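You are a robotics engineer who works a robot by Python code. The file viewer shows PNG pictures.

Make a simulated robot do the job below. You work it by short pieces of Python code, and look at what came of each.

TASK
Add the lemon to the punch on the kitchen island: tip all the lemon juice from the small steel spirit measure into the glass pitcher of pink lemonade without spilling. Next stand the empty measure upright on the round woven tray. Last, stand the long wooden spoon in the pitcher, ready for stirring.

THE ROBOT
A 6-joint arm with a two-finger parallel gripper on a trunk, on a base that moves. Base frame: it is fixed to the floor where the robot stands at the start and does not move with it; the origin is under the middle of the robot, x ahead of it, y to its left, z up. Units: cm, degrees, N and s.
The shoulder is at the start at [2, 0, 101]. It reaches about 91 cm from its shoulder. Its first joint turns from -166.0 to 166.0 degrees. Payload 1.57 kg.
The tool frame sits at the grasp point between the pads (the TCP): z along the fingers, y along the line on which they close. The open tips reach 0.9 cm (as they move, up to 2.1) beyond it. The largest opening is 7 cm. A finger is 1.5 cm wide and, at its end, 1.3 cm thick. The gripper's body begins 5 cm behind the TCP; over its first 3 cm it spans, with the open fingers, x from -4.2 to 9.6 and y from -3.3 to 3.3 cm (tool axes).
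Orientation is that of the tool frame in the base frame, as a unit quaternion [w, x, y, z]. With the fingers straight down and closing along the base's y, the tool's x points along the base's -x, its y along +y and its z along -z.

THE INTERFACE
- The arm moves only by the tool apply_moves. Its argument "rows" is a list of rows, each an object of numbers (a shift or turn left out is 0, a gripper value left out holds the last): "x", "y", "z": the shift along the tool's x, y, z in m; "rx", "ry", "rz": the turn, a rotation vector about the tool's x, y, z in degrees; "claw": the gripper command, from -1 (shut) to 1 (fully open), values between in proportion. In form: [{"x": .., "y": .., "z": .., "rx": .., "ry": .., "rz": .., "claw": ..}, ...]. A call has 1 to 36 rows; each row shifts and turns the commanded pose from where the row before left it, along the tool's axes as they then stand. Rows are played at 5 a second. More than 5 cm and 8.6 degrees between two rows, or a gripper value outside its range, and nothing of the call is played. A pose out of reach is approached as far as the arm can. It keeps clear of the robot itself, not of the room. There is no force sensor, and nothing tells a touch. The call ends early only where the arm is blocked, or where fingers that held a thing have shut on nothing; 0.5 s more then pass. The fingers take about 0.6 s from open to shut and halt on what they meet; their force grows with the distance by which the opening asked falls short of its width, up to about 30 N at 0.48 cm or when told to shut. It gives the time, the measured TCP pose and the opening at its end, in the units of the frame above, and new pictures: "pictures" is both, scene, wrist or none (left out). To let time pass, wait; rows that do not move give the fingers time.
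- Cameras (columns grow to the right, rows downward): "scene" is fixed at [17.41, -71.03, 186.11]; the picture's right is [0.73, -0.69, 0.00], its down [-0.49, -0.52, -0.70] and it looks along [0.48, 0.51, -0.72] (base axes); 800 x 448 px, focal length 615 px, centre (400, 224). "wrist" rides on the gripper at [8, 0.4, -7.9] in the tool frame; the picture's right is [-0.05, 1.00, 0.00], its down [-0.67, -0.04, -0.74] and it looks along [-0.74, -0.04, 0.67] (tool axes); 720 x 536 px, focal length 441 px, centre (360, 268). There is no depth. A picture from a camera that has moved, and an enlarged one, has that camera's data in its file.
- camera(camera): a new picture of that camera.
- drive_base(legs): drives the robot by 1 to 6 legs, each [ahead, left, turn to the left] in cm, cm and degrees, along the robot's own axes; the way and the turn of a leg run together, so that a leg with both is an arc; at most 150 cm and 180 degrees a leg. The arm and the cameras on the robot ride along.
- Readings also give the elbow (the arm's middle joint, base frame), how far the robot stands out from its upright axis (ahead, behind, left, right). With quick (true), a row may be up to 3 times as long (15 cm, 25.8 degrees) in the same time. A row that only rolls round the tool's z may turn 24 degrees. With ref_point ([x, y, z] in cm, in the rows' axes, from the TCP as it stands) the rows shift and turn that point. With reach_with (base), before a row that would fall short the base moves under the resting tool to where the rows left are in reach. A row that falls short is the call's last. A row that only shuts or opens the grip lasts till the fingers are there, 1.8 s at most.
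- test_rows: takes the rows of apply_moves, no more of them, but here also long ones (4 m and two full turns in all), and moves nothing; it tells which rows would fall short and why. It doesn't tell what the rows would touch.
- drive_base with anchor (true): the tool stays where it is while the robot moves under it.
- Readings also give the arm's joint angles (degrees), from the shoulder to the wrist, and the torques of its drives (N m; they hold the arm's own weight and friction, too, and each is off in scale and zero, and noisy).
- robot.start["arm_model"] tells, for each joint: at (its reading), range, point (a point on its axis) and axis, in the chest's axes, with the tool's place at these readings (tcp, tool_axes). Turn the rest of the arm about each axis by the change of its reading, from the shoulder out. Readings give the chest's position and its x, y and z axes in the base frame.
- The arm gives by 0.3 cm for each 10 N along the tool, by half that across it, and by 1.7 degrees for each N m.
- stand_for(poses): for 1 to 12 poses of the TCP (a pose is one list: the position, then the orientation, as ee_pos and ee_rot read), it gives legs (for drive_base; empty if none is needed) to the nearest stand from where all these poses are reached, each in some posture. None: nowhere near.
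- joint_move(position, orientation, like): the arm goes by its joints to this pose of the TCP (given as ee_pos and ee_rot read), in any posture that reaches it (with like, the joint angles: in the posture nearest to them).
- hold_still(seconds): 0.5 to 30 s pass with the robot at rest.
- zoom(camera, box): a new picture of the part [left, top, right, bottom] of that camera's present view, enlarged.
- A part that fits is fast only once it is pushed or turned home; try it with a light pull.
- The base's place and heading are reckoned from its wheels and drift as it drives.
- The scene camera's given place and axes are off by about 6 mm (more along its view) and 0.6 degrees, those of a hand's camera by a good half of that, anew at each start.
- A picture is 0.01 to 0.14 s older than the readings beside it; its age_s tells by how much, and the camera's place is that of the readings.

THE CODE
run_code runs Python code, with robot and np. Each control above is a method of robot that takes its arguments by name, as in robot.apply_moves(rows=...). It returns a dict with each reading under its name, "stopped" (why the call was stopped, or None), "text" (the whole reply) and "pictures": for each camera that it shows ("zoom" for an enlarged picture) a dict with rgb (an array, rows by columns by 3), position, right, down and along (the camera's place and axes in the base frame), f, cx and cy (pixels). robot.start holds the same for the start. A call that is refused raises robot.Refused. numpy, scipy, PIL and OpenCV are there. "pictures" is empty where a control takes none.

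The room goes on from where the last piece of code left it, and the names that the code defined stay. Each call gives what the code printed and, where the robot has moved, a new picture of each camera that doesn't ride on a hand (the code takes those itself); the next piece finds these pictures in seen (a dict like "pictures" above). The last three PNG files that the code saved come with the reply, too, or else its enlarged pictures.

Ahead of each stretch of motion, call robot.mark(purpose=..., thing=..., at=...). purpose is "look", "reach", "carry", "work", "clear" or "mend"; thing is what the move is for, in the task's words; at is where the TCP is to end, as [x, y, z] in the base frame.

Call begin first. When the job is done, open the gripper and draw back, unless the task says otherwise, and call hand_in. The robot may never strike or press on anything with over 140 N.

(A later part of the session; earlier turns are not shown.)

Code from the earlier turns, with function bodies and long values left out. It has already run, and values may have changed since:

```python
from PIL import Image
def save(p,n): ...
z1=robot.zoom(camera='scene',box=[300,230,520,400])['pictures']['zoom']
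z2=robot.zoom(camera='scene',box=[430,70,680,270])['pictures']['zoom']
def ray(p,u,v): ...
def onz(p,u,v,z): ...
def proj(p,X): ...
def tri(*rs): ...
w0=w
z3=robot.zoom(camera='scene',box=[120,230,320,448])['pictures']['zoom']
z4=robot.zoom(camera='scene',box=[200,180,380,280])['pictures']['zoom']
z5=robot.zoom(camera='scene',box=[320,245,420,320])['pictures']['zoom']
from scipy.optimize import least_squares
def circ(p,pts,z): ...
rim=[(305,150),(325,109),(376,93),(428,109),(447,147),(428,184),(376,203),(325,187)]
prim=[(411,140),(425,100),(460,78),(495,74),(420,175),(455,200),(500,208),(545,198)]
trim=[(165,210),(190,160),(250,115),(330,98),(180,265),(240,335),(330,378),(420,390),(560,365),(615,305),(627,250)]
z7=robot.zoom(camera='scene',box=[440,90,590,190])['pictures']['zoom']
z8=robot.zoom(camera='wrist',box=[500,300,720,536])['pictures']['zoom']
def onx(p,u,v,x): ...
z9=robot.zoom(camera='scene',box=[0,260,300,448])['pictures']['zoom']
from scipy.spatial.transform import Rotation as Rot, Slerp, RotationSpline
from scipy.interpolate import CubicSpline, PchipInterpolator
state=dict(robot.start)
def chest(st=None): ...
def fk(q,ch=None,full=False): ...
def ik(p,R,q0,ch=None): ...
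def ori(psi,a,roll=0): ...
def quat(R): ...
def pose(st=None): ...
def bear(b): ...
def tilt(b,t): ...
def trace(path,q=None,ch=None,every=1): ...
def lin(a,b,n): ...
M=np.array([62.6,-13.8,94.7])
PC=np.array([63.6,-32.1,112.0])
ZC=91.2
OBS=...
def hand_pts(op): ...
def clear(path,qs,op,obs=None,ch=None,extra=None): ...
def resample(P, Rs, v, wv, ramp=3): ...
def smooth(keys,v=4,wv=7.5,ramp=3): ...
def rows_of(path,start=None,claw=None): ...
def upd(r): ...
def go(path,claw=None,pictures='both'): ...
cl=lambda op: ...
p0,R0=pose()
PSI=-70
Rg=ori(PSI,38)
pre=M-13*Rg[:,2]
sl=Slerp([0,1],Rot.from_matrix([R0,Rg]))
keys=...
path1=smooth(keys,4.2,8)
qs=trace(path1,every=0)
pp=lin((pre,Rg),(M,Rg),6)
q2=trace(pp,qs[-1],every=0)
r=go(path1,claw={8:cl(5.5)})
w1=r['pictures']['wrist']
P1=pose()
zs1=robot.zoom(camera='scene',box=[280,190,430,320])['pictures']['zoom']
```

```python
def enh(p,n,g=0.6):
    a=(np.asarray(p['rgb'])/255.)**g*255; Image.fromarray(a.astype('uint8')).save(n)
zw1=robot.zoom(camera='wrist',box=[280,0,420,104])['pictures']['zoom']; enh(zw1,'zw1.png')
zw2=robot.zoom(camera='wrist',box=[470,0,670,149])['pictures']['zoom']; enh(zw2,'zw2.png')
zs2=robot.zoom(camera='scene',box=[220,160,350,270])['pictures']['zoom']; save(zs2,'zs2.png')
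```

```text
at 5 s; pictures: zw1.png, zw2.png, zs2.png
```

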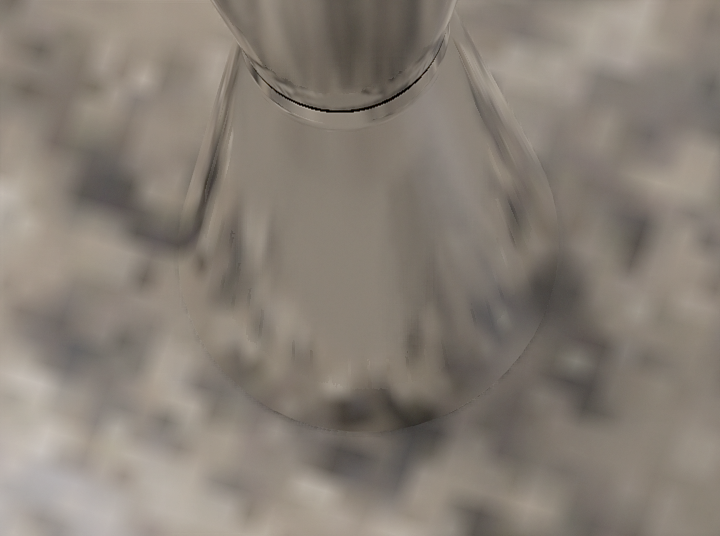

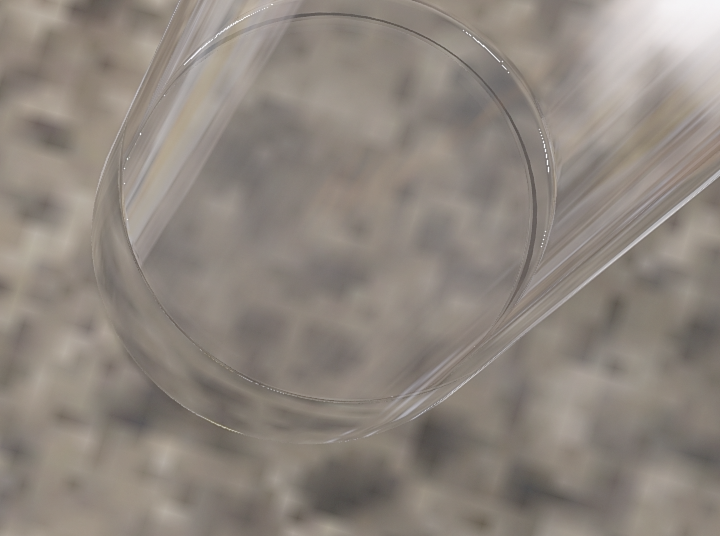

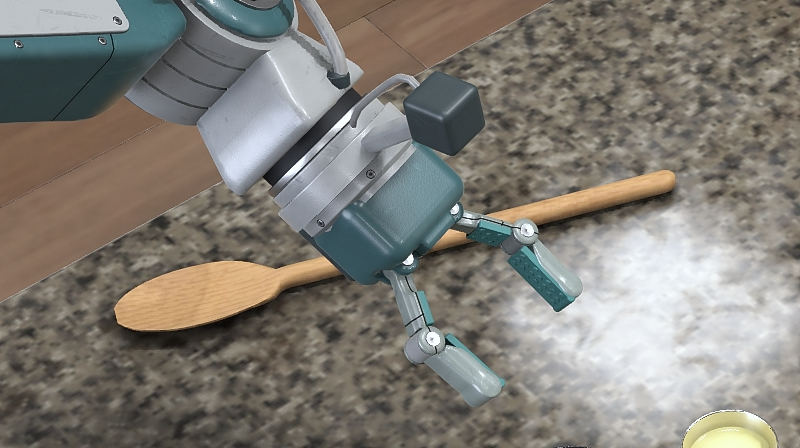

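```python
def corr(p,e):
    B=np.stack([p['right'],p['down'],p['along']],1); B2=B@Rot.from_rotvec(np.radians(e[3:])).as_matrix()
    return dict(position=np.array(p['position'])+B@e[:3],right=B2[:,0],down=B2[:,1],along=B2[:,2],f=p['f'],cx=p['cx'],cy=p['cy'],rgb=p.get('rgb'))
def r_circ(p,pts,c,z,r,sg): return [(np.linalg.norm(onz(p,u,v,z)[:2]-c)-r)/sg for u,v in pts]
def r_pt(p,uv,X,sg):
    d=(np.asarray(X)-p['position'])@p['along']; return list((proj(p,X)-uv)*d/p['f']/sg)
def r_line(p,uv,A,B,sg):
    o,d=ray(p,*uv); n=np.cross(d,B-A); return [(A-o)@n/np.linalg.norm(n)/sg]
def solve(init,fun):
    ks=list(init); sz=[np.size(init[k]) for k in ks]; off=np.r_[0,np.cumsum(sz)]
    un=lambda x:{k:(x[off[i]:off[i+1]] if sz[i]>1 else x[off[i]]) for i,k in enumerate(ks)}
    r=least_squares(lambda x:np.array(fun(un(x)),float),np.concatenate([np.ravel(init[k]) for k in ks]).astype(float),loss='soft_l1',f_scale=2)
    sd=np.sqrt(np.diag(np.linalg.pinv(r.jac.T@r.jac)))
    V,S=un(r.x),un(sd)
    for k in ks: print(k,np.round(V[k],2),'+-',np.round(S[k],2))
    print('res',np.round(r.fun,1)); return V
def f1(v):
    S=lambda p:corr(p,v['es']); W=lambda p:corr(p,v['ew'])
    R=list(v['es']/[.4,.4,.7,.4,.4,.4])+list(v['ew']/[.22,.22,.35,.22,.22,.22])
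    T=lambda P,x:P[0]+P[1]@np.array(x)
    xk,yk,zk,zk2=v['pin']
    R+=r_pt(W(w1),(153,284),T(P1,[xk,-yk,zk]),.04)+r_pt(W(w1),(539,268),T(P1,[xk,yk,zk]),.04)
    R+=r_pt(S(zs2),(527,230),T(P1,[xk,-yk,zk]),.07)+r_pt(S(zs2),(433,339),T(P1,[xk,yk,zk]),.07)
    R+=r_pt(W(w0),(105,310),T((p0,R0),[xk,-yk-.75,zk2]),.04)+r_pt(W(w0),(590,292),T((p0,R0),[xk,yk+.75,zk2]),.04)
    m=v['m'];zc=v['zc'];rb,rw,hw,rr,hr=v['ms']
    R+=r_circ(W(zw1),[(178,275),(198,340),(245,394),(300,423),(360,433),(420,424),(480,395),(530,342),(558,260)],m,zc,rb,.04)
    R+=r_circ(S(z5),[(326,325),(343,358),(385,373),(425,360),(443,325)],m,zc,rb,.08)
    R+=r_circ(W(zw1),[(243,52),(270,87),(300,104),(340,112),(380,104),(415,82),(445,38)],m,zc+hw,rw,.03)
    R+=r_circ(S(z5),[(353,262),(365,274),(381,277),(398,273),(410,260)],m,zc+hw,rw,.06)
    R+=r_circ(S(z5),rim,m,zc+hr,rr,.06)
    R+=r_pt(W(z8),(395,411),[*m,zc+hw],.2)
    g=v['g']
    R+=r_circ(W(zw2),[(93,250),(115,330),(170,397),(240,433),(315,444),(390,430)],g[:2],zc+.1,g[2],.07)
    R+=r_circ(S(z1),[(151,285),(165,307),(195,315),(225,303),(238,278)],g[:2],zc+.1,g[2],.12)
    A=np.array([v['edge'][0],-50,zc]);B=np.array([v['edge'][1],25,zc])
    R+=r_line(W(w0),(30,290),A,B,.15)+r_line(W(w0),(690,264),A,B,.15)+r_line(S(z9),(640,392),A,B,.2)+r_line(S(z9),(336,15),A,B,.3)
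    pc=v['pc']
    R+=r_circ(S(z1),[(400,360),(425,392),(475,407),(525,392),(556,355)],pc[:2],zc+.2,pc[2],.15)+r_circ(S(z1),prim,pc[:2],zc+pc[4],pc[3],.1)
    return R
init=dict(es=np.zeros(6),ew=np.zeros(6),pin=[1,4,-2.5,-3],m=[62.5,-14],zc=91,ms=[1.9,.95,3.7,2.2,8.9],g=[52.4,-16,3],edge=[34.5,35],pc=[63.3,-32.3,5.5,5,21])
V=solve(init,f1)
```

```text
es [ 0.08 -0.21  1.11  0.17  0.13 -0.49] +- [0.34 0.37 0.79 0.2  0.19 0.22]
ew [ 0.27  0.86 -0.03 -0.19 -0.14  0.37] +- [0.05 0.23 0.3  0.21 0.19 0.2 ]
pin [ 0.97  3.75 -2.81 -3.66] +- [0.19 0.06 0.32 0.32]
m [ 63.01 -14.21] +- [0.1  0.25]
zc 92.1 +- 0.3
ms [1.92 0.91 3.58 2.15 8.7 ] +- [0.03 0.03 0.08 0.03 0.09]
g [ 52.9  -16.15   2.95] +- [0.1  0.25 0.05]
edge [34.85 35.26] +- [0.33 0.34]
pc [ 63.85 -32.31   5.44   4.94  20.67] +- [0.23 0.36 0.18 0.06 0.34]
res [ 0.2 -0.5  1.6  0.4  0.3 -1.2  1.2  3.9 -0.1 -0.9 -0.6  1.7  2.2  0.4
 -0.4  0.9 -0.   0.9  0.2 -0.  -2.3 -0.2  0.7 -0.9 -0.1  0.4  0.4  0.3
  0.2 -0.   0.1  0.  -0.2 -0.7 -1.  -0.1  0.  -0.9  0.  -0.2 -0.4 -0.1
 -0.2 -0.2  0.2  0.3  0.4  0.2  0.4  0.4 -0.3  0.7 -0.1 -0.1 -0.3  0.
  0.4 -0.2 -2.7  1.4 -0.1 -0.   0.1 -0.1 -0.   0.2  0.1 -0.3 -0.2  0.1
  0.3 -0.4 -0.3  0.9 -0.3 -0.   0.9 -0.  -1.1  0.2 -1.5 -0.6  0.4  0.4
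  1.1  0.4 -0.4  0. ]
at 5 s; pictures: none, as the robot has not moved
```

```python
def f2(v,use_edge=True):
    S=lambda p:corr(p,v['es'])
    def Wn(p,n): 
        c=corr(p,v['ew']+n); c['f']=c['f']*(1+v['df']); return c
    W=lambda p:Wn(p,v['n1']); W0=lambda p:Wn(p,v['n0'])
    R=list(v['es']/[.4,.4,.8,.4,.4,.4])+list(v['ew']/[.22,.22,.4,.22,.22,.22])+list(v['n0']/[.1,.1,.1,.2,.2,.2])+list(v['n1']/[.1,.1,.1,.2,.2,.2])+[v['df']/.01]
    T=lambda P,x:P[0]+P[1]@np.array(x)
    xk,yk,zk,zk2=v['pin']
    R+=r_pt(Wn(w1,0),(153,284),T(P1,[xk,-yk,zk]),.04)+r_pt(Wn(w1,0),(539,268),T(P1,[xk,yk,zk]),.04)
    R+=r_pt(S(zs2),(527,230),T(P1,[xk,-yk,zk]),.12)+r_pt(S(zs2),(433,339),T(P1,[xk,yk,zk]),.12)
    R+=r_pt(Wn(w0,0),(105,310),T((p0,R0),[xk,-yk-.75,zk2]),.04)+r_pt(Wn(w0,0),(590,292),T((p0,R0),[xk,yk+.75,zk2]),.04)
    m=v['m'];zc=v['zc'];rb,rw,hw,rr,hr=v['ms']
    R+=r_circ(W(zw1),[(178,275),(198,340),(245,394),(300,423),(360,433),(420,424),(480,395),(530,342),(558,260)],m,zc,rb,.04)
    R+=r_circ(S(z5),[(326,325),(343,358),(385,373),(425,360),(443,325)],m,zc,rb,.08)
    R+=r_circ(W(zw1),[(243,52),(270,87),(300,104),(340,112),(380,104),(415,82),(445,38)],m,zc+hw,rw,.03)
    R+=r_circ(S(z5),[(353,262),(365,274),(381,277),(398,273),(410,260)],m,zc+hw,rw,.06)
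    R+=r_circ(S(z5),rim,m,zc+hr,rr,.06)
    R+=r_pt(W0(z8),(395,411),[*m,zc+hw],.15)
    g=v['g']
    R+=r_circ(W(zw2),[(93,250),(115,330),(170,397),(240,433),(315,444),(390,430)],g[:2],zc+.1,g[2],.07)
    R+=r_circ(S(z1),[(151,285),(165,307),(195,315),(225,303),(238,278)],g[:2],zc+.1,g[2],.12)
    A=np.array([v['edge'][0],-50,zc-.15]);B=np.array([v['edge'][1],25,zc-.15])
    R+=r_line(W0(w0),(30,290),A,B,.15)+r_line(W0(w0),(690,264),A,B,.15)+r_line(S(z9),(640,392),A,B,.2)+r_line(S(z9),(336,15),A,B,.3)
    pc=v['pc']
    R+=r_circ(S(z1),[(400,360),(425,392),(475,407),(525,392),(556,355)],pc[:2],zc+.2,pc[2],.15)+r_circ(S(z1),prim,pc[:2],zc+pc[4],pc[3],.1)
    R+=r_pt(W0(z8),(677,430),v['se'],.2)+r_pt(S(z4),(676,109),v['se'],.15)+[(v['se'][2]-zc-.7)/.15]
    R+=r_pt(S(z4),(260,213),v['sn'],.1)+[(v['sn'][2]-zc-.9)/.3]+r_line(W(w1),(0,415),v['se'],v['sn'],.1)+r_line(W(w1),(95,503),v['se'],v['sn'],.1)
    return R
V=solve(dict(init,n0=np.zeros(6),n1=np.zeros(6),df=0,se=[77,7.5,92.5],sn=[57,15.5,92.5]),f2)
for p,P in ((w0,(p0,R0)),(w1,P1)): print(P[1].T@(p['position']-P[0]),P[1].T@p['along'],P[1].T@p['down'])
print(state['chest position'],state['chest axes'],fk(state['joint angles'])[0])
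```

```text
es [-0.04 -0.19  1.3   0.11  0.27 -0.29] +- [0.34 0.36 0.88 0.2  0.19 0.25]
ew [ 0.23  0.63  0.03 -0.23 -0.01  0.32] +- [0.05 0.24 0.33 0.22 0.18 0.19]
pin [ 1.08  3.75 -2.61 -3.46] +- [0.23 0.08 0.34 0.34]
m [ 63.03 -14.38] +- [0.14 0.25]
zc 92.08 +- 0.34
ms [1.92 0.91 3.56 2.15 8.68] +- [0.03 0.03 0.08 0.03 0.1 ]
g [ 52.93 -16.31   2.92] +- [0.14 0.25 0.05]
edge [34.79 35.51] +- [0.35 0.36]
pc [ 63.79 -32.46   5.42   4.92  20.66] +- [0.26 0.37 0.18 0.06 0.34]
n0 [-0.07  0.02 -0.01 -0.14 -0.1   0.18] +- [0.11 0.1  0.1  0.2  0.19 0.2 ]
n1 [0.02 0.01 0.07 0.   0.03 0.04] +- [0.09 0.09 0.1  0.18 0.18 0.19]
df -0.0 +- 0.01
se [77.32  6.82 92.81] +- [0.31 0.31 0.38]
sn [58.27 14.64 92.98] +- [0.24 0.4  0.46]
res [-0.1 -0.5  1.6  0.3  0.7 -0.7  1.1  2.9  0.1 -1.1 -0.1  1.5 -0.7  0.2
 -0.1 -0.7 -0.5  0.9  0.2  0.1  0.7  0.   0.2  0.2 -0.2  2.5  0.2 -0.4
  1.   0.   0.5  0.3  0.2 -2.1 -0.2  0.7 -0.8 -0.3  0.3  0.3  0.3  0.2
  0.   0.2  0.2 -0.  -0.7 -1.  -0.   0.1 -0.9  0.1 -0.1 -0.3 -0.1 -0.2
 -0.3  0.1  0.3  0.3  0.1  0.4  0.5 -0.4  0.6 -0.1 -0.1 -0.2  0.1  0.4
 -0.3 -4.3  1.5  0.  -0.   0.  -0.2 -0.1  0.2  0.4 -0.1 -0.2 -0.   0.2
 -0.5 -0.1  0.8 -0.4  0.   0.9 -0.  -1.1  0.2 -1.5 -0.6  0.4  0.4  1.1
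  0.4 -0.4  0.1  1.3 -0.4  0.9  0.2  0.2  0.   0.   0.  -0.3  0.2]
[ 7.9   0.5  -7.94] [-0.74 -0.04  0.67] [-0.67 -0.04 -0.74]
[ 8.11  0.44 -7.78] [-0.74 -0.04  0.67] [-0.67 -0.03 -0.74]
[0.14, 0.15, 100.78] [[1.0, 0.0, -0.0014], [0.0, 1.0, -0.0009], [0.0014, 0.0009, 1.0]] [ 59.02  -4.13 102.88]
at 5 s; pictures: none, as the robot has not moved
```

```python
zw3=robot.zoom(camera='wrist',box=[110,160,330,324])['pictures']['zoom']; enh(zw3,'zw3.png',.8)
zw4=robot.zoom(camera='wrist',box=[400,150,620,314])['pictures']['zoom']; enh(zw4,'zw4.png',.8)
zs3=robot.zoom(camera='scene',box=[240,190,370,265])['pictures']['zoom']
Image.fromarray(zs3['rgb'][:, 60:580].astype('uint8')).resize((1040,896),Image.LANCZOS).save('zs3.png')
```

```text
at 5 s; pictures: zw3.png, zw4.png, zs3.png
```

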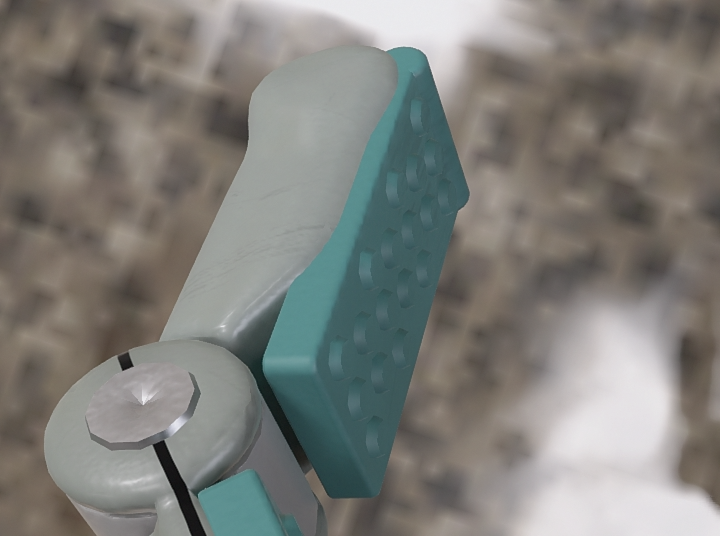

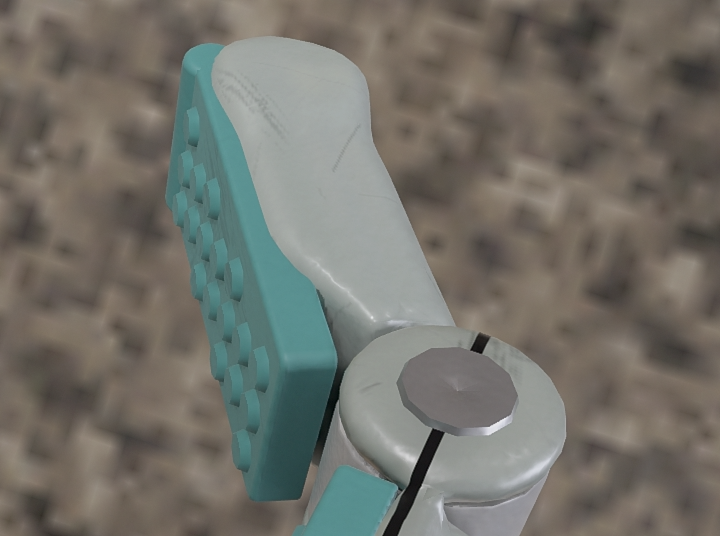

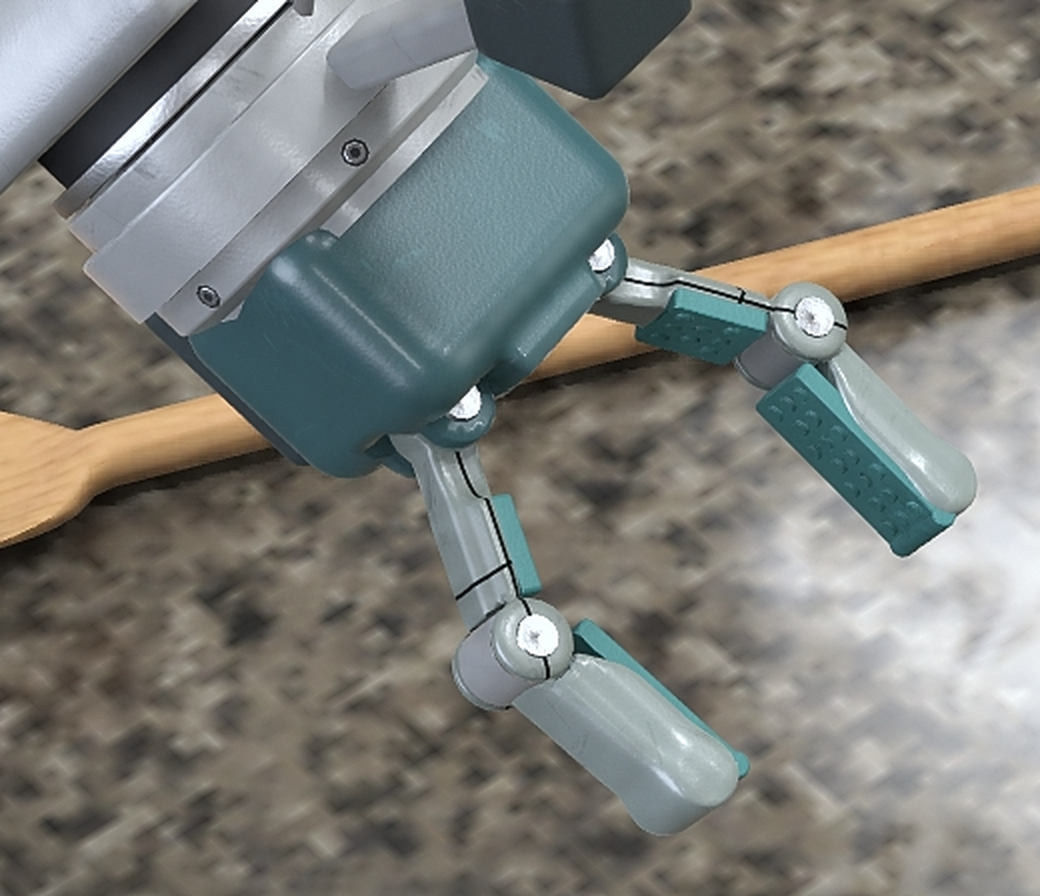

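```python
u3=lambda u,v:(u/2+60,v/2)
def f3(v):
    S=lambda p:corr(p,v['es'])
    Wn=lambda p,n:corr(p,v['ew']+n)
    W=lambda p:Wn(p,v['n1']); W0=lambda p:Wn(p,v['n0'])
    R=list(v['es']/[.4,.4,.9,.4,.4,.4])+list(v['ew']/[.3,.3,.5,.25,.25,.25])+list(v['n0']/[.1,.1,.1,.2,.2,.2])+list(v['n1']/[.1,.1,.1,.15,.15,.15])+list(v['t1']/.08)
    T=lambda P,x:P[0]+v['t1']+P[1]@np.array(x)
    xk,yk,zk=v['pin']; xh,yp,zt,zr=v['pad']
    R+=[(xh-.73)/.04,(yp-2.82)/.06]
    R+=r_pt(W(zw3),(143,402),T(P1,[xk,-yk,zk]),.02)+r_pt(W(zw4),(458,388),T(P1,[xk,yk,zk]),.02)
    R+=r_pt(S(zs3),u3(814,316),T(P1,[xk,-yk,zk]),.06)+r_pt(S(zs3),u3(537,636),T(P1,[xk,yk,zk]),.06)
    for (a,b),l,r_,sc in zip([(xh,zt),(-xh,zt),(xh,zr),(-xh,zr)],[(420,50),(470,202),(316,366),(378,497)],[(187,48),(165,200),(286,365),(249,500)],[(950,522),(898,558),(800,367),(757,405)]):
        R+=r_pt(W(zw3),l,T(P1,[a,-yp,b]),.04)+r_pt(W(zw4),r_,T(P1,[a,yp,b]),.04)+r_pt(S(zs3),u3(*sc),T(P1,[a,-yp,b]),.1)
    m=v['m'];zc=v['zc'];rb,rw,hw,rr,hr=v['ms']
    R+=r_circ(W(zw1),[(178,275),(198,340),(245,394),(300,423),(360,433),(420,424),(480,395),(530,342),(558,260)],m,zc,rb,.04)
    R+=r_circ(S(z5),[(326,325),(343,358),(385,373),(425,360),(443,325)],m,zc,rb,.08)
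    R+=r_circ(W(zw1),[(243,52),(270,87),(300,104),(340,112),(380,104),(415,82),(445,38)],m,zc+hw,rw,.03)
    R+=r_circ(S(z5),[(353,262),(365,274),(381,277),(398,273),(410,260)],m,zc+hw,rw,.06)
    R+=r_circ(S(z5),rim,m,zc+hr,rr,.06)
    g=v['g']
    R+=r_circ(W(zw2),[(93,250),(115,330),(170,397),(240,433),(315,444),(390,430)],g[:2],zc+.1,g[2],.07)
    R+=r_circ(S(z1),[(151,285),(165,307),(195,315),(225,303),(238,278)],g[:2],zc+.1,g[2],.12)
    A=np.array([v['edge'][0],-50,zc-.2]);B=np.array([v['edge'][1],25,zc-.2])
    R+=r_line(W0(w0),(30,290),A,B,.2)+r_line(W0(w0),(690,264),A,B,.2)+r_line(S(z9),(640,392),A,B,.2)+r_line(S(z9),(336,15),A,B,.3)
    pc=v['pc']
    R+=r_circ(S(z1),[(400,360),(425,392),(475,407),(525,392),(556,355)],pc[:2],zc+.2,pc[2],.15)+r_circ(S(z1),prim,pc[:2],zc+pc[4],pc[3],.1)
    R+=r_pt(W0(z8),(677,430),v['se'],.2)+r_pt(S(z4),(676,109),v['se'],.15)+[(v['se'][2]-zc-.7)/.15]
    R+=r_pt(S(z4),(260,213),v['sn'],.1)+[(v['sn'][2]-zc-.9)/.3]+r_line(W(w1),(0,415),v['se'],v['sn'],.1)+r_line(W(w1),(95,503),v['se'],v['sn'],.1)
    return R
V=solve(dict(init,pin=[1,4,-2.5],pad=[.75,2.8,1.5,-2.2],n0=np.zeros(6),n1=np.zeros(6),t1=np.zeros(3),se=[77,7.5,92.5],sn=[57,15.5,92.5]),f3)
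S=lambda p:corr(p,V['es']); W=lambda p:corr(p,V['ew'])
tl=lambda X,P=P1:P[1].T@(X-P[0])
for n,a,b in [('block R',(408,389),(530,372)),('block L',(263,392),(608,288)),('body R',(535,432),(440,392)),('body L',(150,440),(622,185)),('basepin R',(458,424),(464,402))]:
    X,e=tri(ray(W(w1),*a),ray(S(zs3),*u3(*b))); print(n,tl(X),e)
```

```text
es [ 0.33 -0.08  0.99 -0.04  0.26 -0.52] +- [0.37 0.34 0.78 0.18 0.18 0.19]
ew [ 0.21  0.39  0.49 -0.02  0.06  0.29] +- [0.12 0.23 0.27 0.19 0.17 0.17]
pin [ 0.87  3.8  -2.08] +- [0.07 0.05 0.32]
m [ 63.18 -14.77] +- [0.13 0.25]
zc 91.53 +- 0.26
ms [1.92 0.92 3.61 2.16 8.76] +- [0.03 0.03 0.08 0.03 0.1 ]
g [ 53.02 -16.72   2.94] +- [0.12 0.25 0.05]
edge [34.87 35.43] +- [0.32 0.37]
pc [ 64.04 -32.85   5.48   4.95  20.78] +- [0.24 0.35 0.18 0.06 0.34]
pad [ 0.75  2.83  1.57 -1.7 ] +- [0.02 0.04 0.32 0.32]
n0 [-0.01 -0.01 -0.01 -0.08  0.01  0.12] +- [0.1  0.1  0.1  0.18 0.18 0.19]
n1 [0.03 0.04 0.03 0.03 0.02 0.02] +- [0.1  0.1  0.1  0.14 0.14 0.13]
t1 [ 0.02 -0.01  0.02] +- [0.08 0.08 0.08]
se [77.39  6.73 92.16] +- [0.28 0.27 0.31]
sn [58.26 14.3  92.44] +- [0.22 0.39 0.4 ]
res [ 0.8 -0.2  1.1 -0.1  0.6 -1.3  0.7  1.3  1.  -0.1  0.3  1.2 -0.1 -0.1
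 -0.1 -0.4  0.   0.6  0.3  0.4  0.3  0.2  0.1  0.2  0.2 -0.1  0.3  0.4
  0.1  0.   0.3 -0.  -0.1  0.4 -0.1  0.3 -0.1 -0.9  0.2  1.3  0.3 -0.4
 -0.  -2.  -1.8  1.9 -0.5  0.6 -0.7  0.8 -0.4 -1.6 -0.6 -0.7  1.3  1.5
  1.  -1.2  1.2 -0.8  0.6 -0.1  0.3  0.3  0.2  0.1 -0.1  0.1  0.2  0.2
 -0.7 -1.  -0.   0.1 -0.7  0.  -0.  -0.2  0.  -0.1 -0.3 -0.1  0.2  0.4
  0.1  0.4  0.3 -0.1  0.7 -0.1 -0.2 -0.4 -0.1  0.4 -0.  -0.1 -0.1 -0.
 -0.2 -0.1  0.3  0.3 -0.3 -0.3  0.   0.4 -0.5 -0.3  0.7 -0.3 -0.3  0.8
  0.1 -0.9  0.3 -1.4 -0.5  0.3  0.4  1.3  0.5 -0.5 -0.1 -0.1  0.7 -0.2
  0.1 -0.4  0.   0.   0.  -0.   0.1]
block R [ 1.6   1.   -4.83] [0.005697168958681041, 0.005697168958674553]
block L [ 1.54 -1.11 -4.79] [0.015860427850527502, 0.015860427850520883]
body R [ 1.89  2.52 -5.62] [0.026191611130523356, 0.02619161113052161]
body L [ 2.22 -2.19 -5.72] [0.03277251162459328, 0.03277251162457441]
basepin R [ 0.98  1.75 -5.16] [0.06083591417794682, 0.060835914177962594]
at 5 s; pictures: none, as the robot has not moved
```

```python
ZC=91.5; M=np.array([63.18,-14.75,95.08]); PC=np.array([64.0,-32.8,112.3])
OBS.update(glass1=(53,-16.6,3.3,106.3),pitcher=(64,-32.8,6.0,112.3),phandle=(57,-27.6,2.5,110),spout=(68,-36,1.5,112.5))
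Rg=ori(PSI,40); G=M-0.45*Rg[:,2]
path=smooth([pose(),(G-6*Rg[:,2],Rg),(G-[0,0,.1],Rg)],2.0,6)
qs=trace(path,every=0); print(len(path),clear(path,qs,5))
robot.mark(purpose='reach',thing='small steel spirit measure',at=list(map(float,G)))
r=go(path,claw={2:cl(4.6)})
w2=r['pictures']['wrist']; P2=pose(); enh(w2,'w2.png',.8)
zs4=robot.zoom(camera='scene',box=[300,240,430,315])['pictures']['zoom']; save(zs4,'zs4.png')
print(proj(W(w2),M),proj(W(w2),M+[0,0,5.2]))
```

```text
9 {'glass1': (2.0, 8, 79), 'glass2': (12.6, 6, 79), 'glass3': (5.9, 8, 88), 'bottle': (19.2, 8, 76), 'pitcher': (9.3, 8, 69), 'phandle': (7.9, 8, 69), 'spout': (18.0, 8, 69), 'counter': (2.0, 8, 72)}
{'stopped': None, 'time_s': 7.1, 'ee_pos': [62.98, -14.53, 95.31], 'gripper_width': 4.56, 'joint angles': [0.8, 38.3, 0.0, 90.4, -65.8, 52.0, -67.3], 'joint torques': [1.15, -21.94, -0.04, -8.02, -0.92, 0.28, 0.06]}
err [-0.08 -0.1   0.04] [-0.3  -0.18  0.54]
[349.42 228.29] [324.43 178.13]
at 7 s; pictures: scene, w2.png, zs4.png
```

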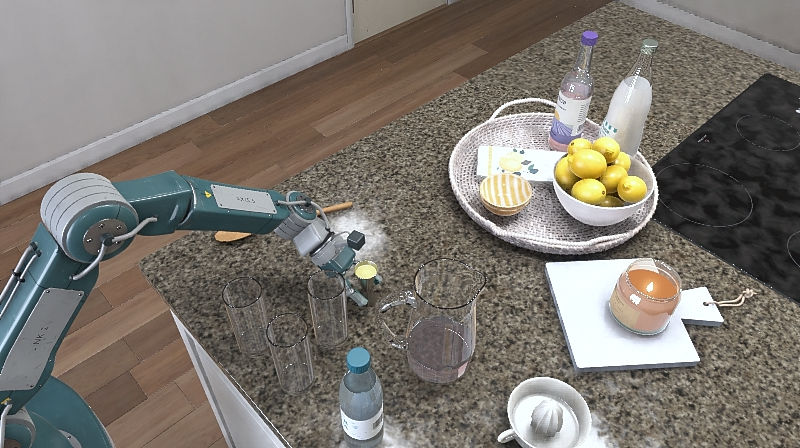

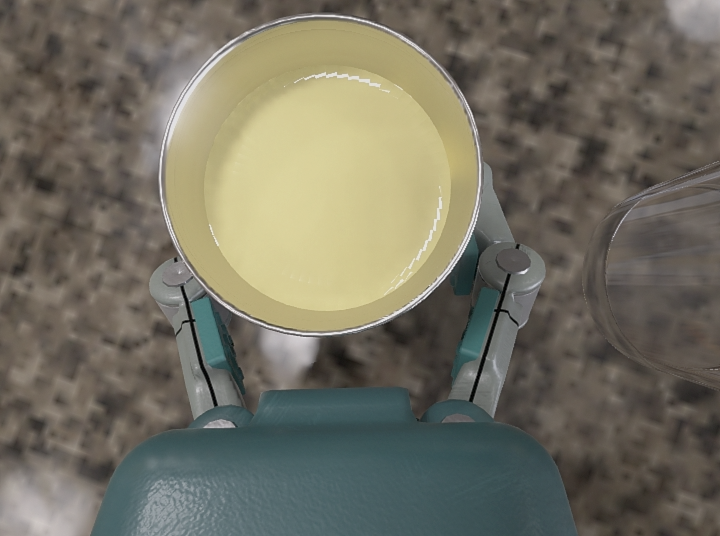

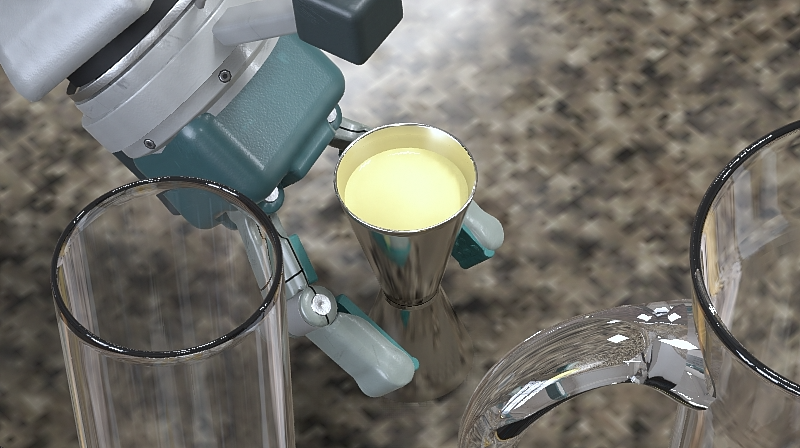

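```python
rim2=[(159,178),(205,62),(323,13),(438,62),(483,175),(434,291),(318,337),(203,290)]
for z in (99.9,100.1,100.3,100.5): print(z,circ(W(w2),rim2,z))
print('waist in tool',tl(M,P2))
liq=[(204,185),(328,64),(451,185),(326,311)]
for z in (98.8,99.1,99.4): print(z,circ(W(w2),liq,z), 2.1-(100.3-z)*.24)
c=circ(W(w2),rim2,100.28)[0]; off=tl(np.r_[c[:2],M[2]],P2); print(off)
if abs(off[1])<0.2 and abs(c[2]-2.16)<.1:
    r=upd(robot.apply_moves(rows=[{'claw':cl(3.3)},{'claw':-1}],pictures='both'))
    w3=r['pictures']['wrist']; P3=pose(); enh(w3,'w3.png',.8)
    zs5=robot.zoom(camera='scene',box=[300,240,430,315])['pictures']['zoom']; save(zs5,'zs5.png')
    zs6=robot.zoom(camera='scene',box=[375,250,505,390])['pictures']['zoom']; save(zs6,'zs6.png')
```

```text
99.9 (array([ 63.36, -14.87,   2.33]), np.float64(0.01685647273994162))
100.1 (array([ 63.32, -14.83,   2.25]), np.float64(0.016312206340438173))
100.3 (array([ 63.28, -14.79,   2.18]), np.float64(0.015767939947585408))
100.5 (array([ 63.23, -14.75,   2.1 ]), np.float64(0.01522367355017984))
waist in tool [-0.   -0.11  0.36]
98.8 (array([ 63.4 , -14.92,   2.08]), np.float64(0.003944311883070206)) 1.7400000000000002
99.1 (array([ 63.34, -14.87,   1.99]), np.float64(0.003782087973691839)) 1.8119999999999994
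99.4 (array([ 63.29, -14.81,   1.91]), np.float64(0.0036198640646165625)) 1.8840000000000021
[ 0.05 -0.19  0.42]
{'stopped': None, 'time_s': 8.0, 'ee_pos': [62.97, -14.51, 95.36], 'gripper_width': 2.25, 'joint angles': [0.7, 38.3, 0.0, 90.4, -65.8, 52.1, -67.4], 'joint torques': [0.65, -21.02, 0.06, -7.45, -0.75, 0.35, 0.13]}
at 8 s; pictures: scene, w3.png, zs5.png, zs6.png
```

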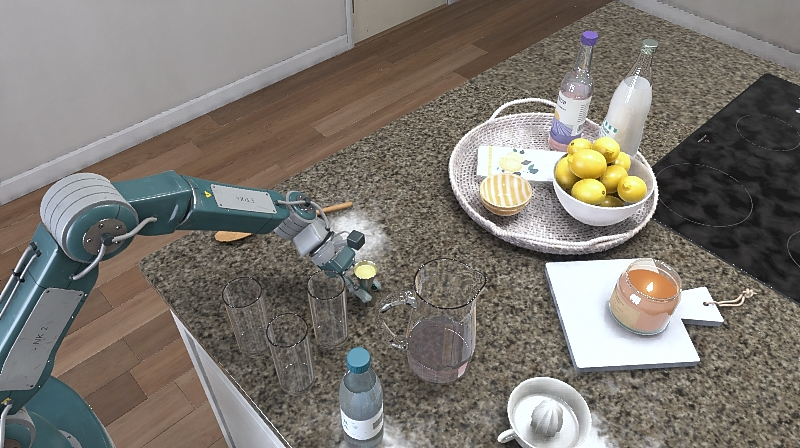

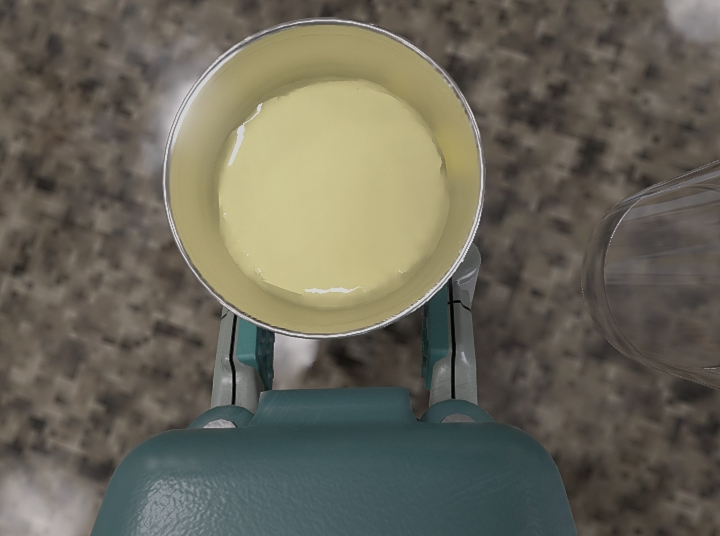

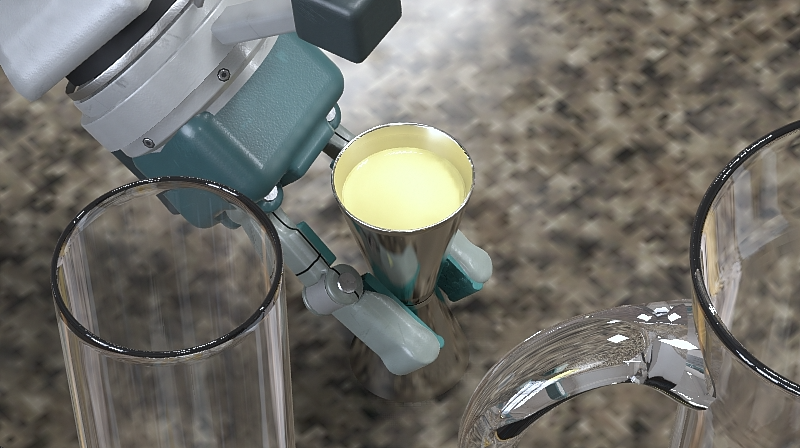

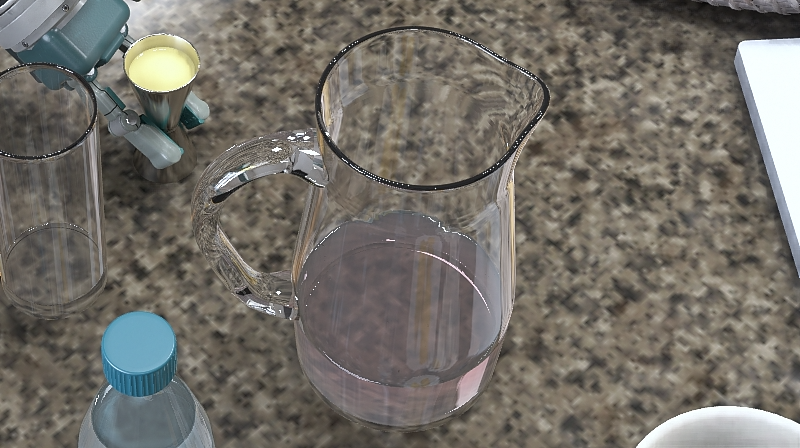

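```python
Rh=Rg.copy()   # tool orientation with the measure upright
WO=np.array([0,0,0.4])  # waist in tool frame
up_t=Rh.T@np.array([0,0,1.])
ex=[]
for h,rr in ((-3.58,1.92),(5.2,2.16)):
    for b in range(0,360,30): ex.append(np.r_[WO+Rh.T@(np.array([0,0,h])+rr*bear(b)),0])
MEAS=np.array(ex)
PB=28
def pourpose(t,back,h):
    T=tilt(PB,t); lip=PC-back*bear(PB)+[0,0,h]; R=T@Rh
    return (lip-T@(np.array([0,0,5.2])+2.16*bear(PB))-R@WO,R)
A=pourpose(0,1.3,10.6)
p,R=pose()
keys=[(p,R),(p+[0,0,7],Rh),(np.array([62.7,-16.5,113]),Rh),(np.array([62,-22.5,118.3]),Rh),A]
path=smooth(keys,2.2,5,ramp=5)
qs=trace(path,every=4); print(len(path),clear(path[2:],qs[2:],2.3,extra=MEAS))
robot.mark(purpose='carry',thing='small steel spirit measure',at=list(map(float,A[0])))
r=go(path)
w4=r['pictures']['wrist']; P4=pose(); enh(w4,'w4.png',.8)
zs7=robot.zoom(camera='scene',box=[350,200,520,330])['pictures']['zoom']; save(zs7,'zs7.png')
import cv2
def overlay(p,curves,n,g=.8):
    a=np.ascontiguousarray(((np.asarray(p['rgb'])/255.)**g*255).astype('uint8'))
    for X in curves:
        for uv in np.atleast_2d(proj(p,X)):
            if np.all(np.abs(uv)<3000): cv2.circle(a,(int(round(uv[0])),int(round(uv[1]))),2,(255,0,0),-1)
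    Image.fromarray(a).save(n)
ring=lambda c,r_:np.array([np.asarray(c)+r_*bear(b) for b in range(0,360,12)])
overlay(W(w4),[ring(PC,4.95)],'w4.png')
```

```text
0 [ 63.  -14.5  95.8] [  1.  38.  90. -65.  52. -68.] wrist [ 58.  -1. 108.]  
4 [ 63.  -14.5 101.7] [  1.  33.  87. -60.  56. -76.] wrist [ 58.  -1. 114.]  
8 [ 62.8 -15.6 110. ] [  2.  29.  81. -54.  61. -88.] wrist [ 58.  -2. 122.]  
12 [ 62.3 -19.7 117.1] [   6.   27.   73.  -50.   64. -100.] wrist [ 57.  -6. 129.]  
16 [ 61.4 -27.8 118.3] [  15.   28.   69.  -47.   59. -108.] wrist [ 56. -14. 131.]  
20 [ 60.9 -33.7 118. ] [  21.   30.   66.  -45.   56. -114.] wrist [ 56. -20. 130.]  
21 [ 60.8 -34.1 118. ] [  21.   30.   66.  -45.   55. -114.] wrist [ 56. -20. 130.]  
22 {'glass1': (3.2, 0, 79), 'glass2': (13.8, 4, 79), 'glass3': (7.2, 0, 112), 'bottle': (8.9, 19, 6), 'pitcher': (1.8, 19, 83), 'phandle': (4.4, 14, 89), 'spout': (4.2, 19, 83), 'counter': (2.5, 0, 87)}
{'stopped': None, 'time_s': 13.7, 'ee_pos': [60.71, -34.16, 117.75], 'gripper_width': 2.25, 'joint angles': [20.9, 30.0, 0.0, 66.4, -44.6, 55.4, -113.9], 'joint torques': [0.41, -21.71, -0.43, -10.03, -0.93, -0.32, 0.08]}
err [-0.13 -0.02 -0.21] [ 0.14  0.03 -0.14]
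at 14 s; pictures: scene, zs7.png, w4.png
```

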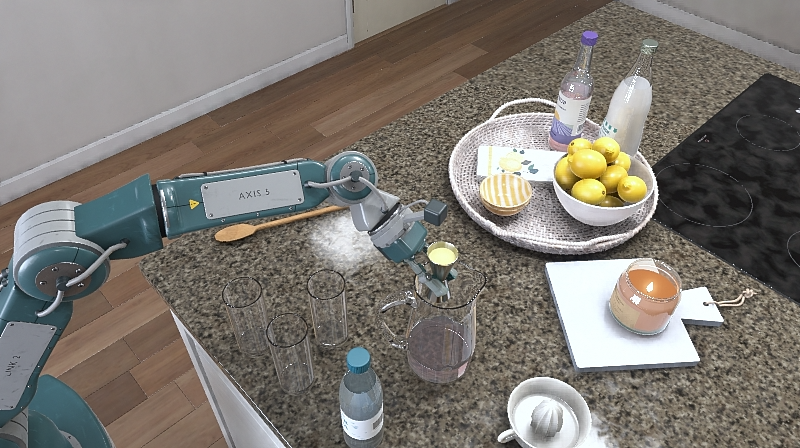

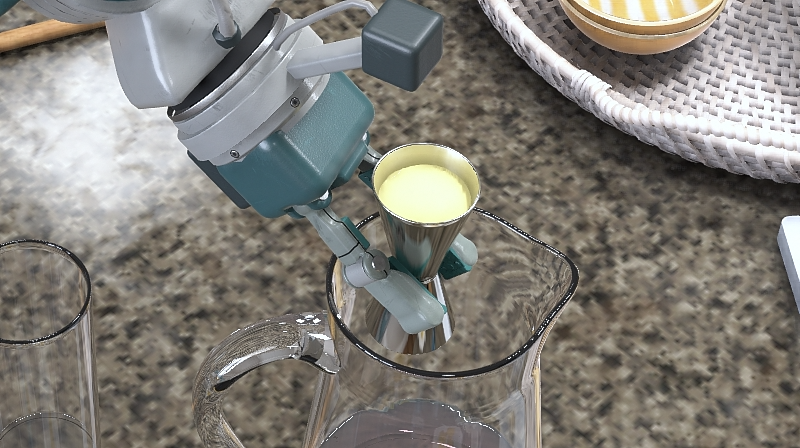

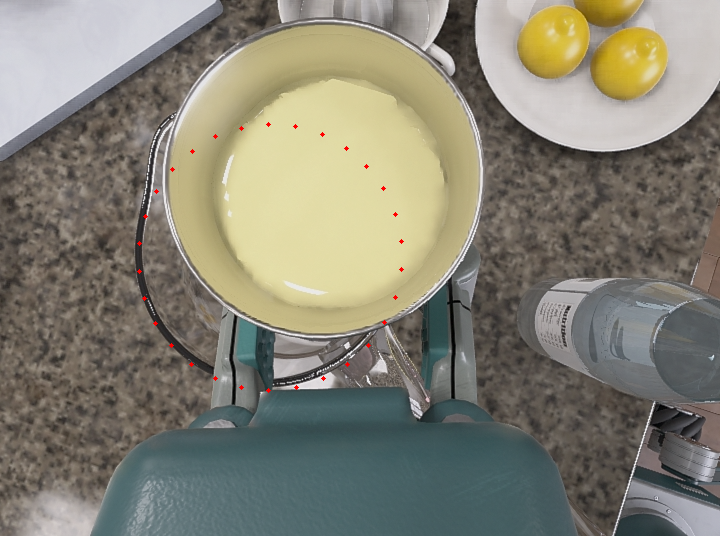

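```python
print(circ(W(w4),[(139,260),(146,298),(172,343),(205,370),(280,384),(320,373),(350,353),(368,335)],112.3))
PC=np.array([64.1,-32.85,112.3])
D=[]
for h in np.linspace(-3.58,5.2,14):
    rr=.92+(h*.238 if h>0 else -h*.28)
    for b in range(0,360,30): D.append(np.r_[WO+Rh.T@(np.array([0,0,h])+rr*bear(b)),0])
for sg in(-1,1):
    for z in np.linspace(-5,1.4,9): D.append([0,sg*1.85,z,.9])
    D.append([0,sg*2.2,-1.7,1.1])
    for x in np.linspace(-4.2,2.6,8):
        for z in np.linspace(-5,-9,5): D.append([x,sg*3.3,z,0])
for b in range(0,360,20):
    for z in (-9,-11,-13): D.append([4.2*bear(b)[0],4.2*bear(b)[1],z,0])
D.append([8.7,.4,-8.6,2.4]); D=np.array(D)
def rimclear(P):
    X=P[0]+D[:,:3]@P[1].T; dr=np.abs(np.hypot(*(X[:,:2]-PC[:2]).T)-4.95); dz=np.maximum(X[:,2]-PC[2],0)
    return (np.hypot(dr,dz)-.2-D[:,3]).min()
backf=PchipInterpolator([0,22,75,100,120],[1.35,.5,.5,1.1,1.3])
for t in range(0,121,10):
    h=12
    while rimclear(pourpose(t,backf(t),h-.1))>1.1: h-=.1
    print(t,round(h,1),end=' | ')
```

```text
(array([ 64.11, -32.8 ,   4.8 ]), np.float64(0.020817766142944727))
0 10.1 | 10 9.6 | 20 9.2 | 30 8.8 | 40 6.7 | 50 5.6 | 60 4.6 | 70 4.0 | 80 3.5 | 90 3.5 | 100 3.9 | 110 4.3 | 120 5.1 |
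at 14 s; pictures: none, as the robot has not moved
```

```python
hf=PchipInterpolator([0,15,30,40,50,60,70,85,100,118],[10.4,9.6,8.7,7.1,5.8,4.8,4.1,3.6,4.0,5.1])
steps=[1.5,3,4,4,3.5]+[3]*21+[3.5,4,5,6,6,6,5,3.5]
ts=np.cumsum(steps); print(len(ts),ts[-1])
path=[pourpose(t,backf(t),hf(t)) for t in ts]
qs=trace(path,every=6); print(clear(path,qs,2.3,extra=MEAS)); print(np.round([rimclear(P) for P in path],1))
tt=robot.test_rows(rows=rows_of(path))['text']; print(tt)
if 'every row is in reach' in tt and min(rimclear(P) for P in path)>.9:
    robot.mark(purpose='work',thing='lemon juice into the glass pitcher',at=list(map(float,path[-1][0])))
    r=go(path); save(r['pictures']['wrist'],'w5a.png')
    upd(robot.hold_still(seconds=1.2))
    w5=robot.camera(camera='wrist')['pictures']['wrist']; P5=pose(); enh(w5,'w5.png',.8)
    zs8=robot.zoom(camera='scene',box=[340,220,540,400])['pictures']['zoom']; save(zs8,'zs8.png')
```

```text
34 118.0
0 [ 60.8 -34.2 117.7] [  21.   31.   66.  -46.   56. -114.] wrist [ 56. -20. 130.]  
6 [ 60.1 -34.6 117.7] [  18.   35.   61.  -56.   68. -124.] wrist [ 59. -19. 128.]  
12 [ 59.3 -35.1 117. ] [  17.   38.   61.  -66.   76. -131.] wrist [ 61. -18. 125.]  
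18 [ 58.8 -35.3 116.4] [  16.   41.   62.  -77.   82. -139.] wrist [ 62. -17. 121.]  
24 [ 58.8 -35.3 117. ] [  15.   44.   63.  -88.   87. -148.] wrist [ 63. -17. 118.]  
30 [ 59.1 -35.1 119.7] [  16.   44.   67. -106.   90. -164.] wrist [ 62. -17. 115.]  
33 [ 59.8 -34.8 121.6] [  16.   44.   69. -115.   91. -173.] wrist [ 62. -17. 114.]  [6]
{'glass1': (4.0, 33, 82), 'glass2': (9.0, 33, 111), 'glass3': (9.8, 33, 110), 'bottle': (6.8, 20, 88), 'pitcher': (0.0, 33, 56), 'phandle': (2.7, 21, 0), 'spout': (1.8, 33, 63), 'counter': (15.1, 27, 120)}
[1.4 1.5 1.4 1.4 1.3 1.3 1.2 1.1 1.  1.  1.  1.1 1.3 1.5 1.4 1.3 1.3 1.3
 1.3 1.4 1.3 1.3 1.3 1.3 1.2 1.3 1.4 1.3 1.2 1.2 1.2 1.4 1.6 1.5]
every row is in reach
{'stopped': None, 'time_s': 21.6, 'ee_pos': [59.7, -34.77, 121.52], 'gripper_width': 2.25, 'joint angles': [16.3, 43.1, 0.0, 70.2, -115.3, 90.6, -172.3], 'joint torques': [0.33, -23.86, -0.36, -9.44, -1.17, 0.58, 0.08]}
err [-0.14  0.   -0.07] [-0.13 -0.08  0.15]
{'stopped': None, 'time_s': 23.1, 'ee_pos': [59.71, -34.76, 121.52], 'gripper_width': 2.25, 'joint angles': [16.2, 43.1, 0.0, 70.2, -115.2, 90.6, -172.3], 'joint torques': [0.75, -23.99, -0.11, -9.07, -1.25, 0.53, 0.04]}
at 23 s; pictures: scene, w5a.png, w5.png, zs8.png
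```

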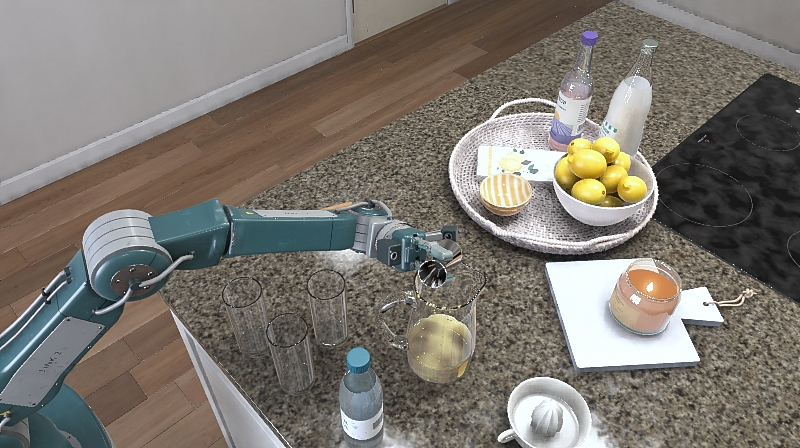

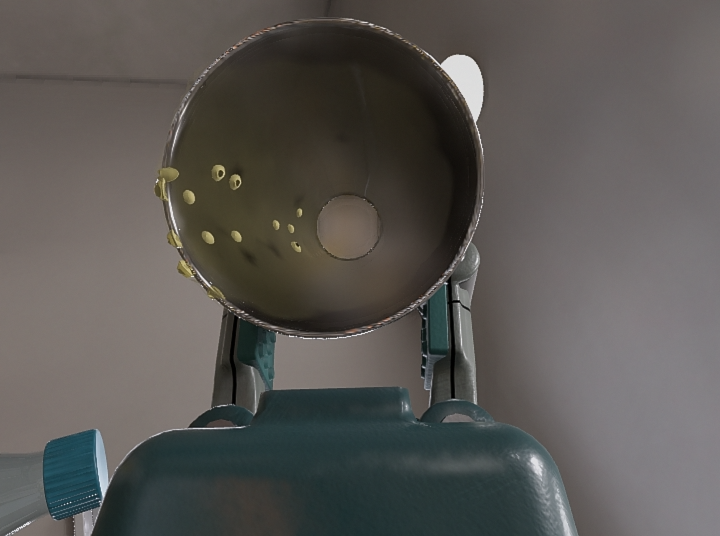

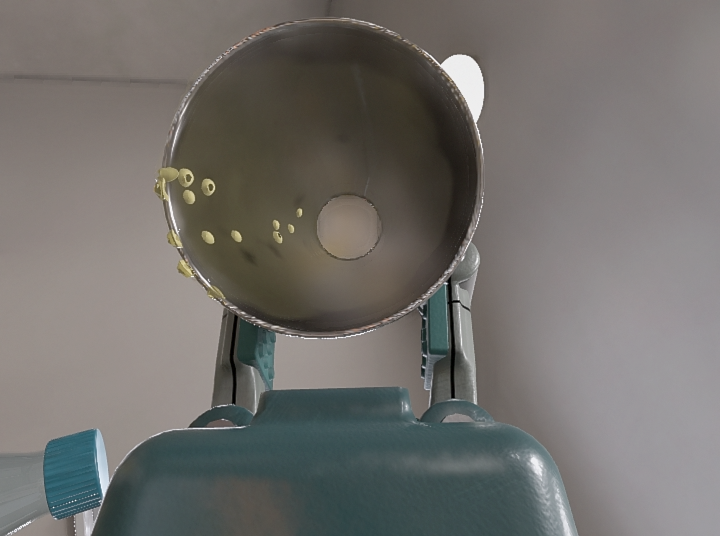

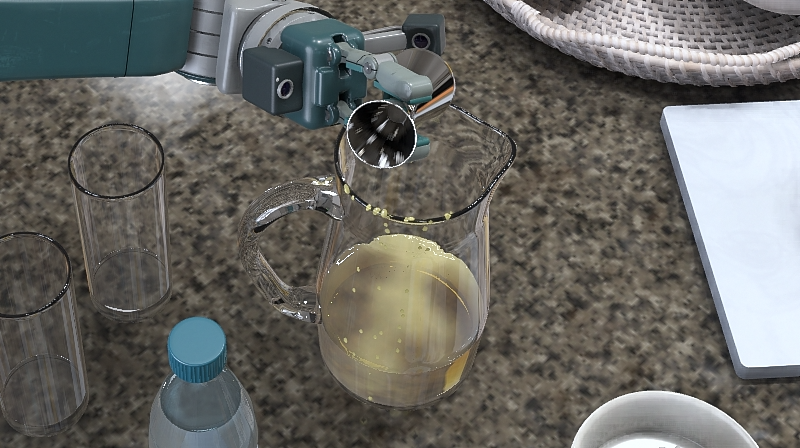

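```python
a=robot.zoom(camera='scene',box=[370,330,500,405])['pictures']['zoom']; save(a,'a.png')
b=robot.zoom(camera='scene',box=[380,245,510,325])['pictures']['zoom']; save(b,'b.png')
```

```text
at 26 s; pictures: a.png, b.png
```

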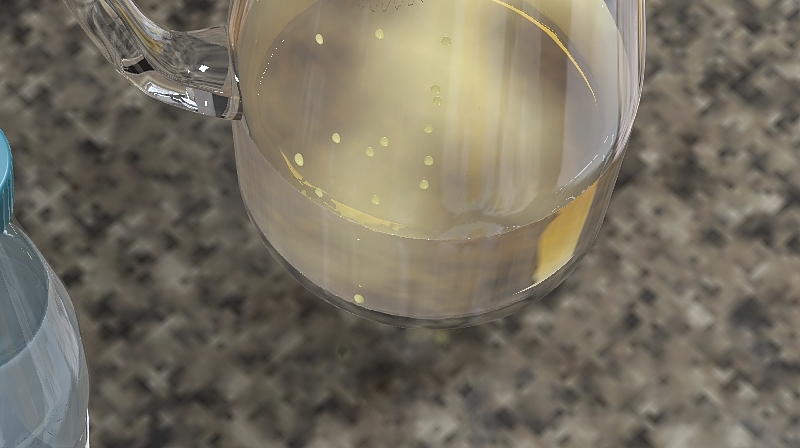

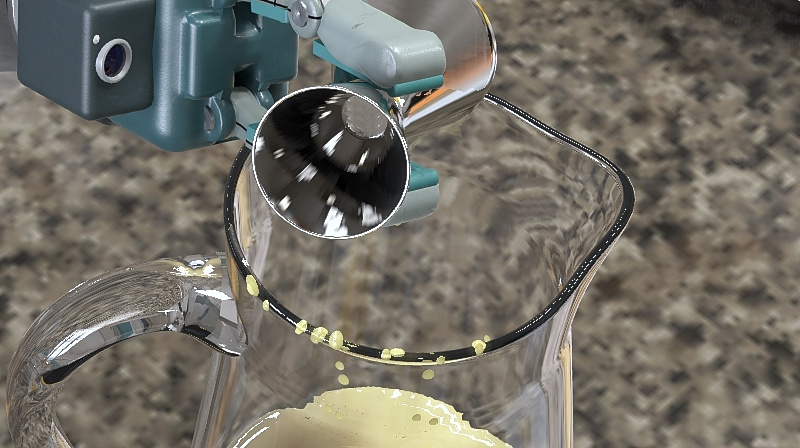

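```python
print(zs8['position'],zs8['along'])
print('left edge',onz(S(z4),0,212,ZC),onz(S(z4),388,0,ZC),onz(S(z2),0,133,ZC),onz(S(z2),245,0,ZC),'corner',onz(S(z3),233,70,ZC))
for z in (95,96,97): print(z,circ(S(z2),trim,z),onz(S(z7),290,145,z))
print('napkin',[onz(S(z7),u,v,94) for u,v in [(238,249),(228,385),(620,279)]])
print('syrup base',circ(S(z7),[(549,225),(560,255),(590,274),(625,279)],92.3))
for uv in [(400,230),(430,225),(460,230),(490,235),(430,195)]: print(uv,onz(S(z7),*uv,92.3))
SE=V['se'].copy(); SN=V['sn'].copy(); print('tip',onz(S(z4),67,257,92.8))
def chfor(x,y,h):
    C=Rot.from_euler('z',h,degrees=True).as_matrix(); return np.array([x,y,100.8])+C@[.3,0,0],C
for bx in (66,70,75):
    ch=chfor(bx,59,-90); b=np.degrees(np.arctan2(-6-57,120.5-bx))
    for d in (6,10):
        R=ori(b-d,40); q,e=ik(np.array([120.5,-6,96.2]),R,[-45,60,0,50,-30,20,-150],ch); print(bx,round(b-d),q,e)
```

```text
[ 17.41 -71.03 186.11] [ 0.48  0.51 -0.72]
left edge [49.63 23.55 91.5 ] [72.13 23.51 91.5 ] [99.74 23.93 91.5 ] [140.93  23.78  91.5 ] corner [35.4  22.78 91.5 ]
95 (array([115.39, -17.78,  22.46]), np.float64(0.5106032680546946)) [119.25   3.68  95.  ]
96 (array([114.31, -18.36,  22.21]), np.float64(0.5049584967937761)) [118.14   2.86  96.  ]
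97 (array([113.24, -18.95,  21.96]), np.float64(0.4993137294705221)) [117.02   2.04  97.  ]
napkin [array([111.35,   0.29,  94.  ]), array([102.81,  -6.69,  94.  ]), array([124.32, -14.95,  94.  ])]
syrup base (array([128.8 , -11.56,   3.45]), np.float64(0.051399247725203434))
(400, 230) [120.86  -3.25  92.3 ]
(430, 225) [122.42  -4.07  92.3 ]
(460, 230) [123.28  -5.46  92.3 ]
(490, 235) [124.15  -6.84  92.3 ]
(430, 195) [124.52  -2.37  92.3 ]
tip [49.97 17.61 92.8 ]
66 -55 [ -42.25   60.11    0.     47.47  -14.35   23.31 -162.  ] 2.1900924659122554e-14
66 -59 [ -43.09   60.57    0.     46.56  -22.34   25.2  -151.66] 1.4457081175316657e-14
70 -57 [ -40.14   54.16    0.     58.95  -18.61   18.01 -157.44] 5.289956452674293e-14
70 -61 [ -41.02   54.53    0.     58.26  -28.26   20.12 -145.22] 3.20814618466616e-14
75 -60 [ -37.33   48.48    0.     69.78  -25.69   13.27 -150.06] 2.1350184557474437e-14
75 -64 [ -38.24   48.78    0.     69.2   -37.15   15.78 -135.84] 4.292027136273726e-14
at 26 s; pictures: none, as the robot has not moved
```

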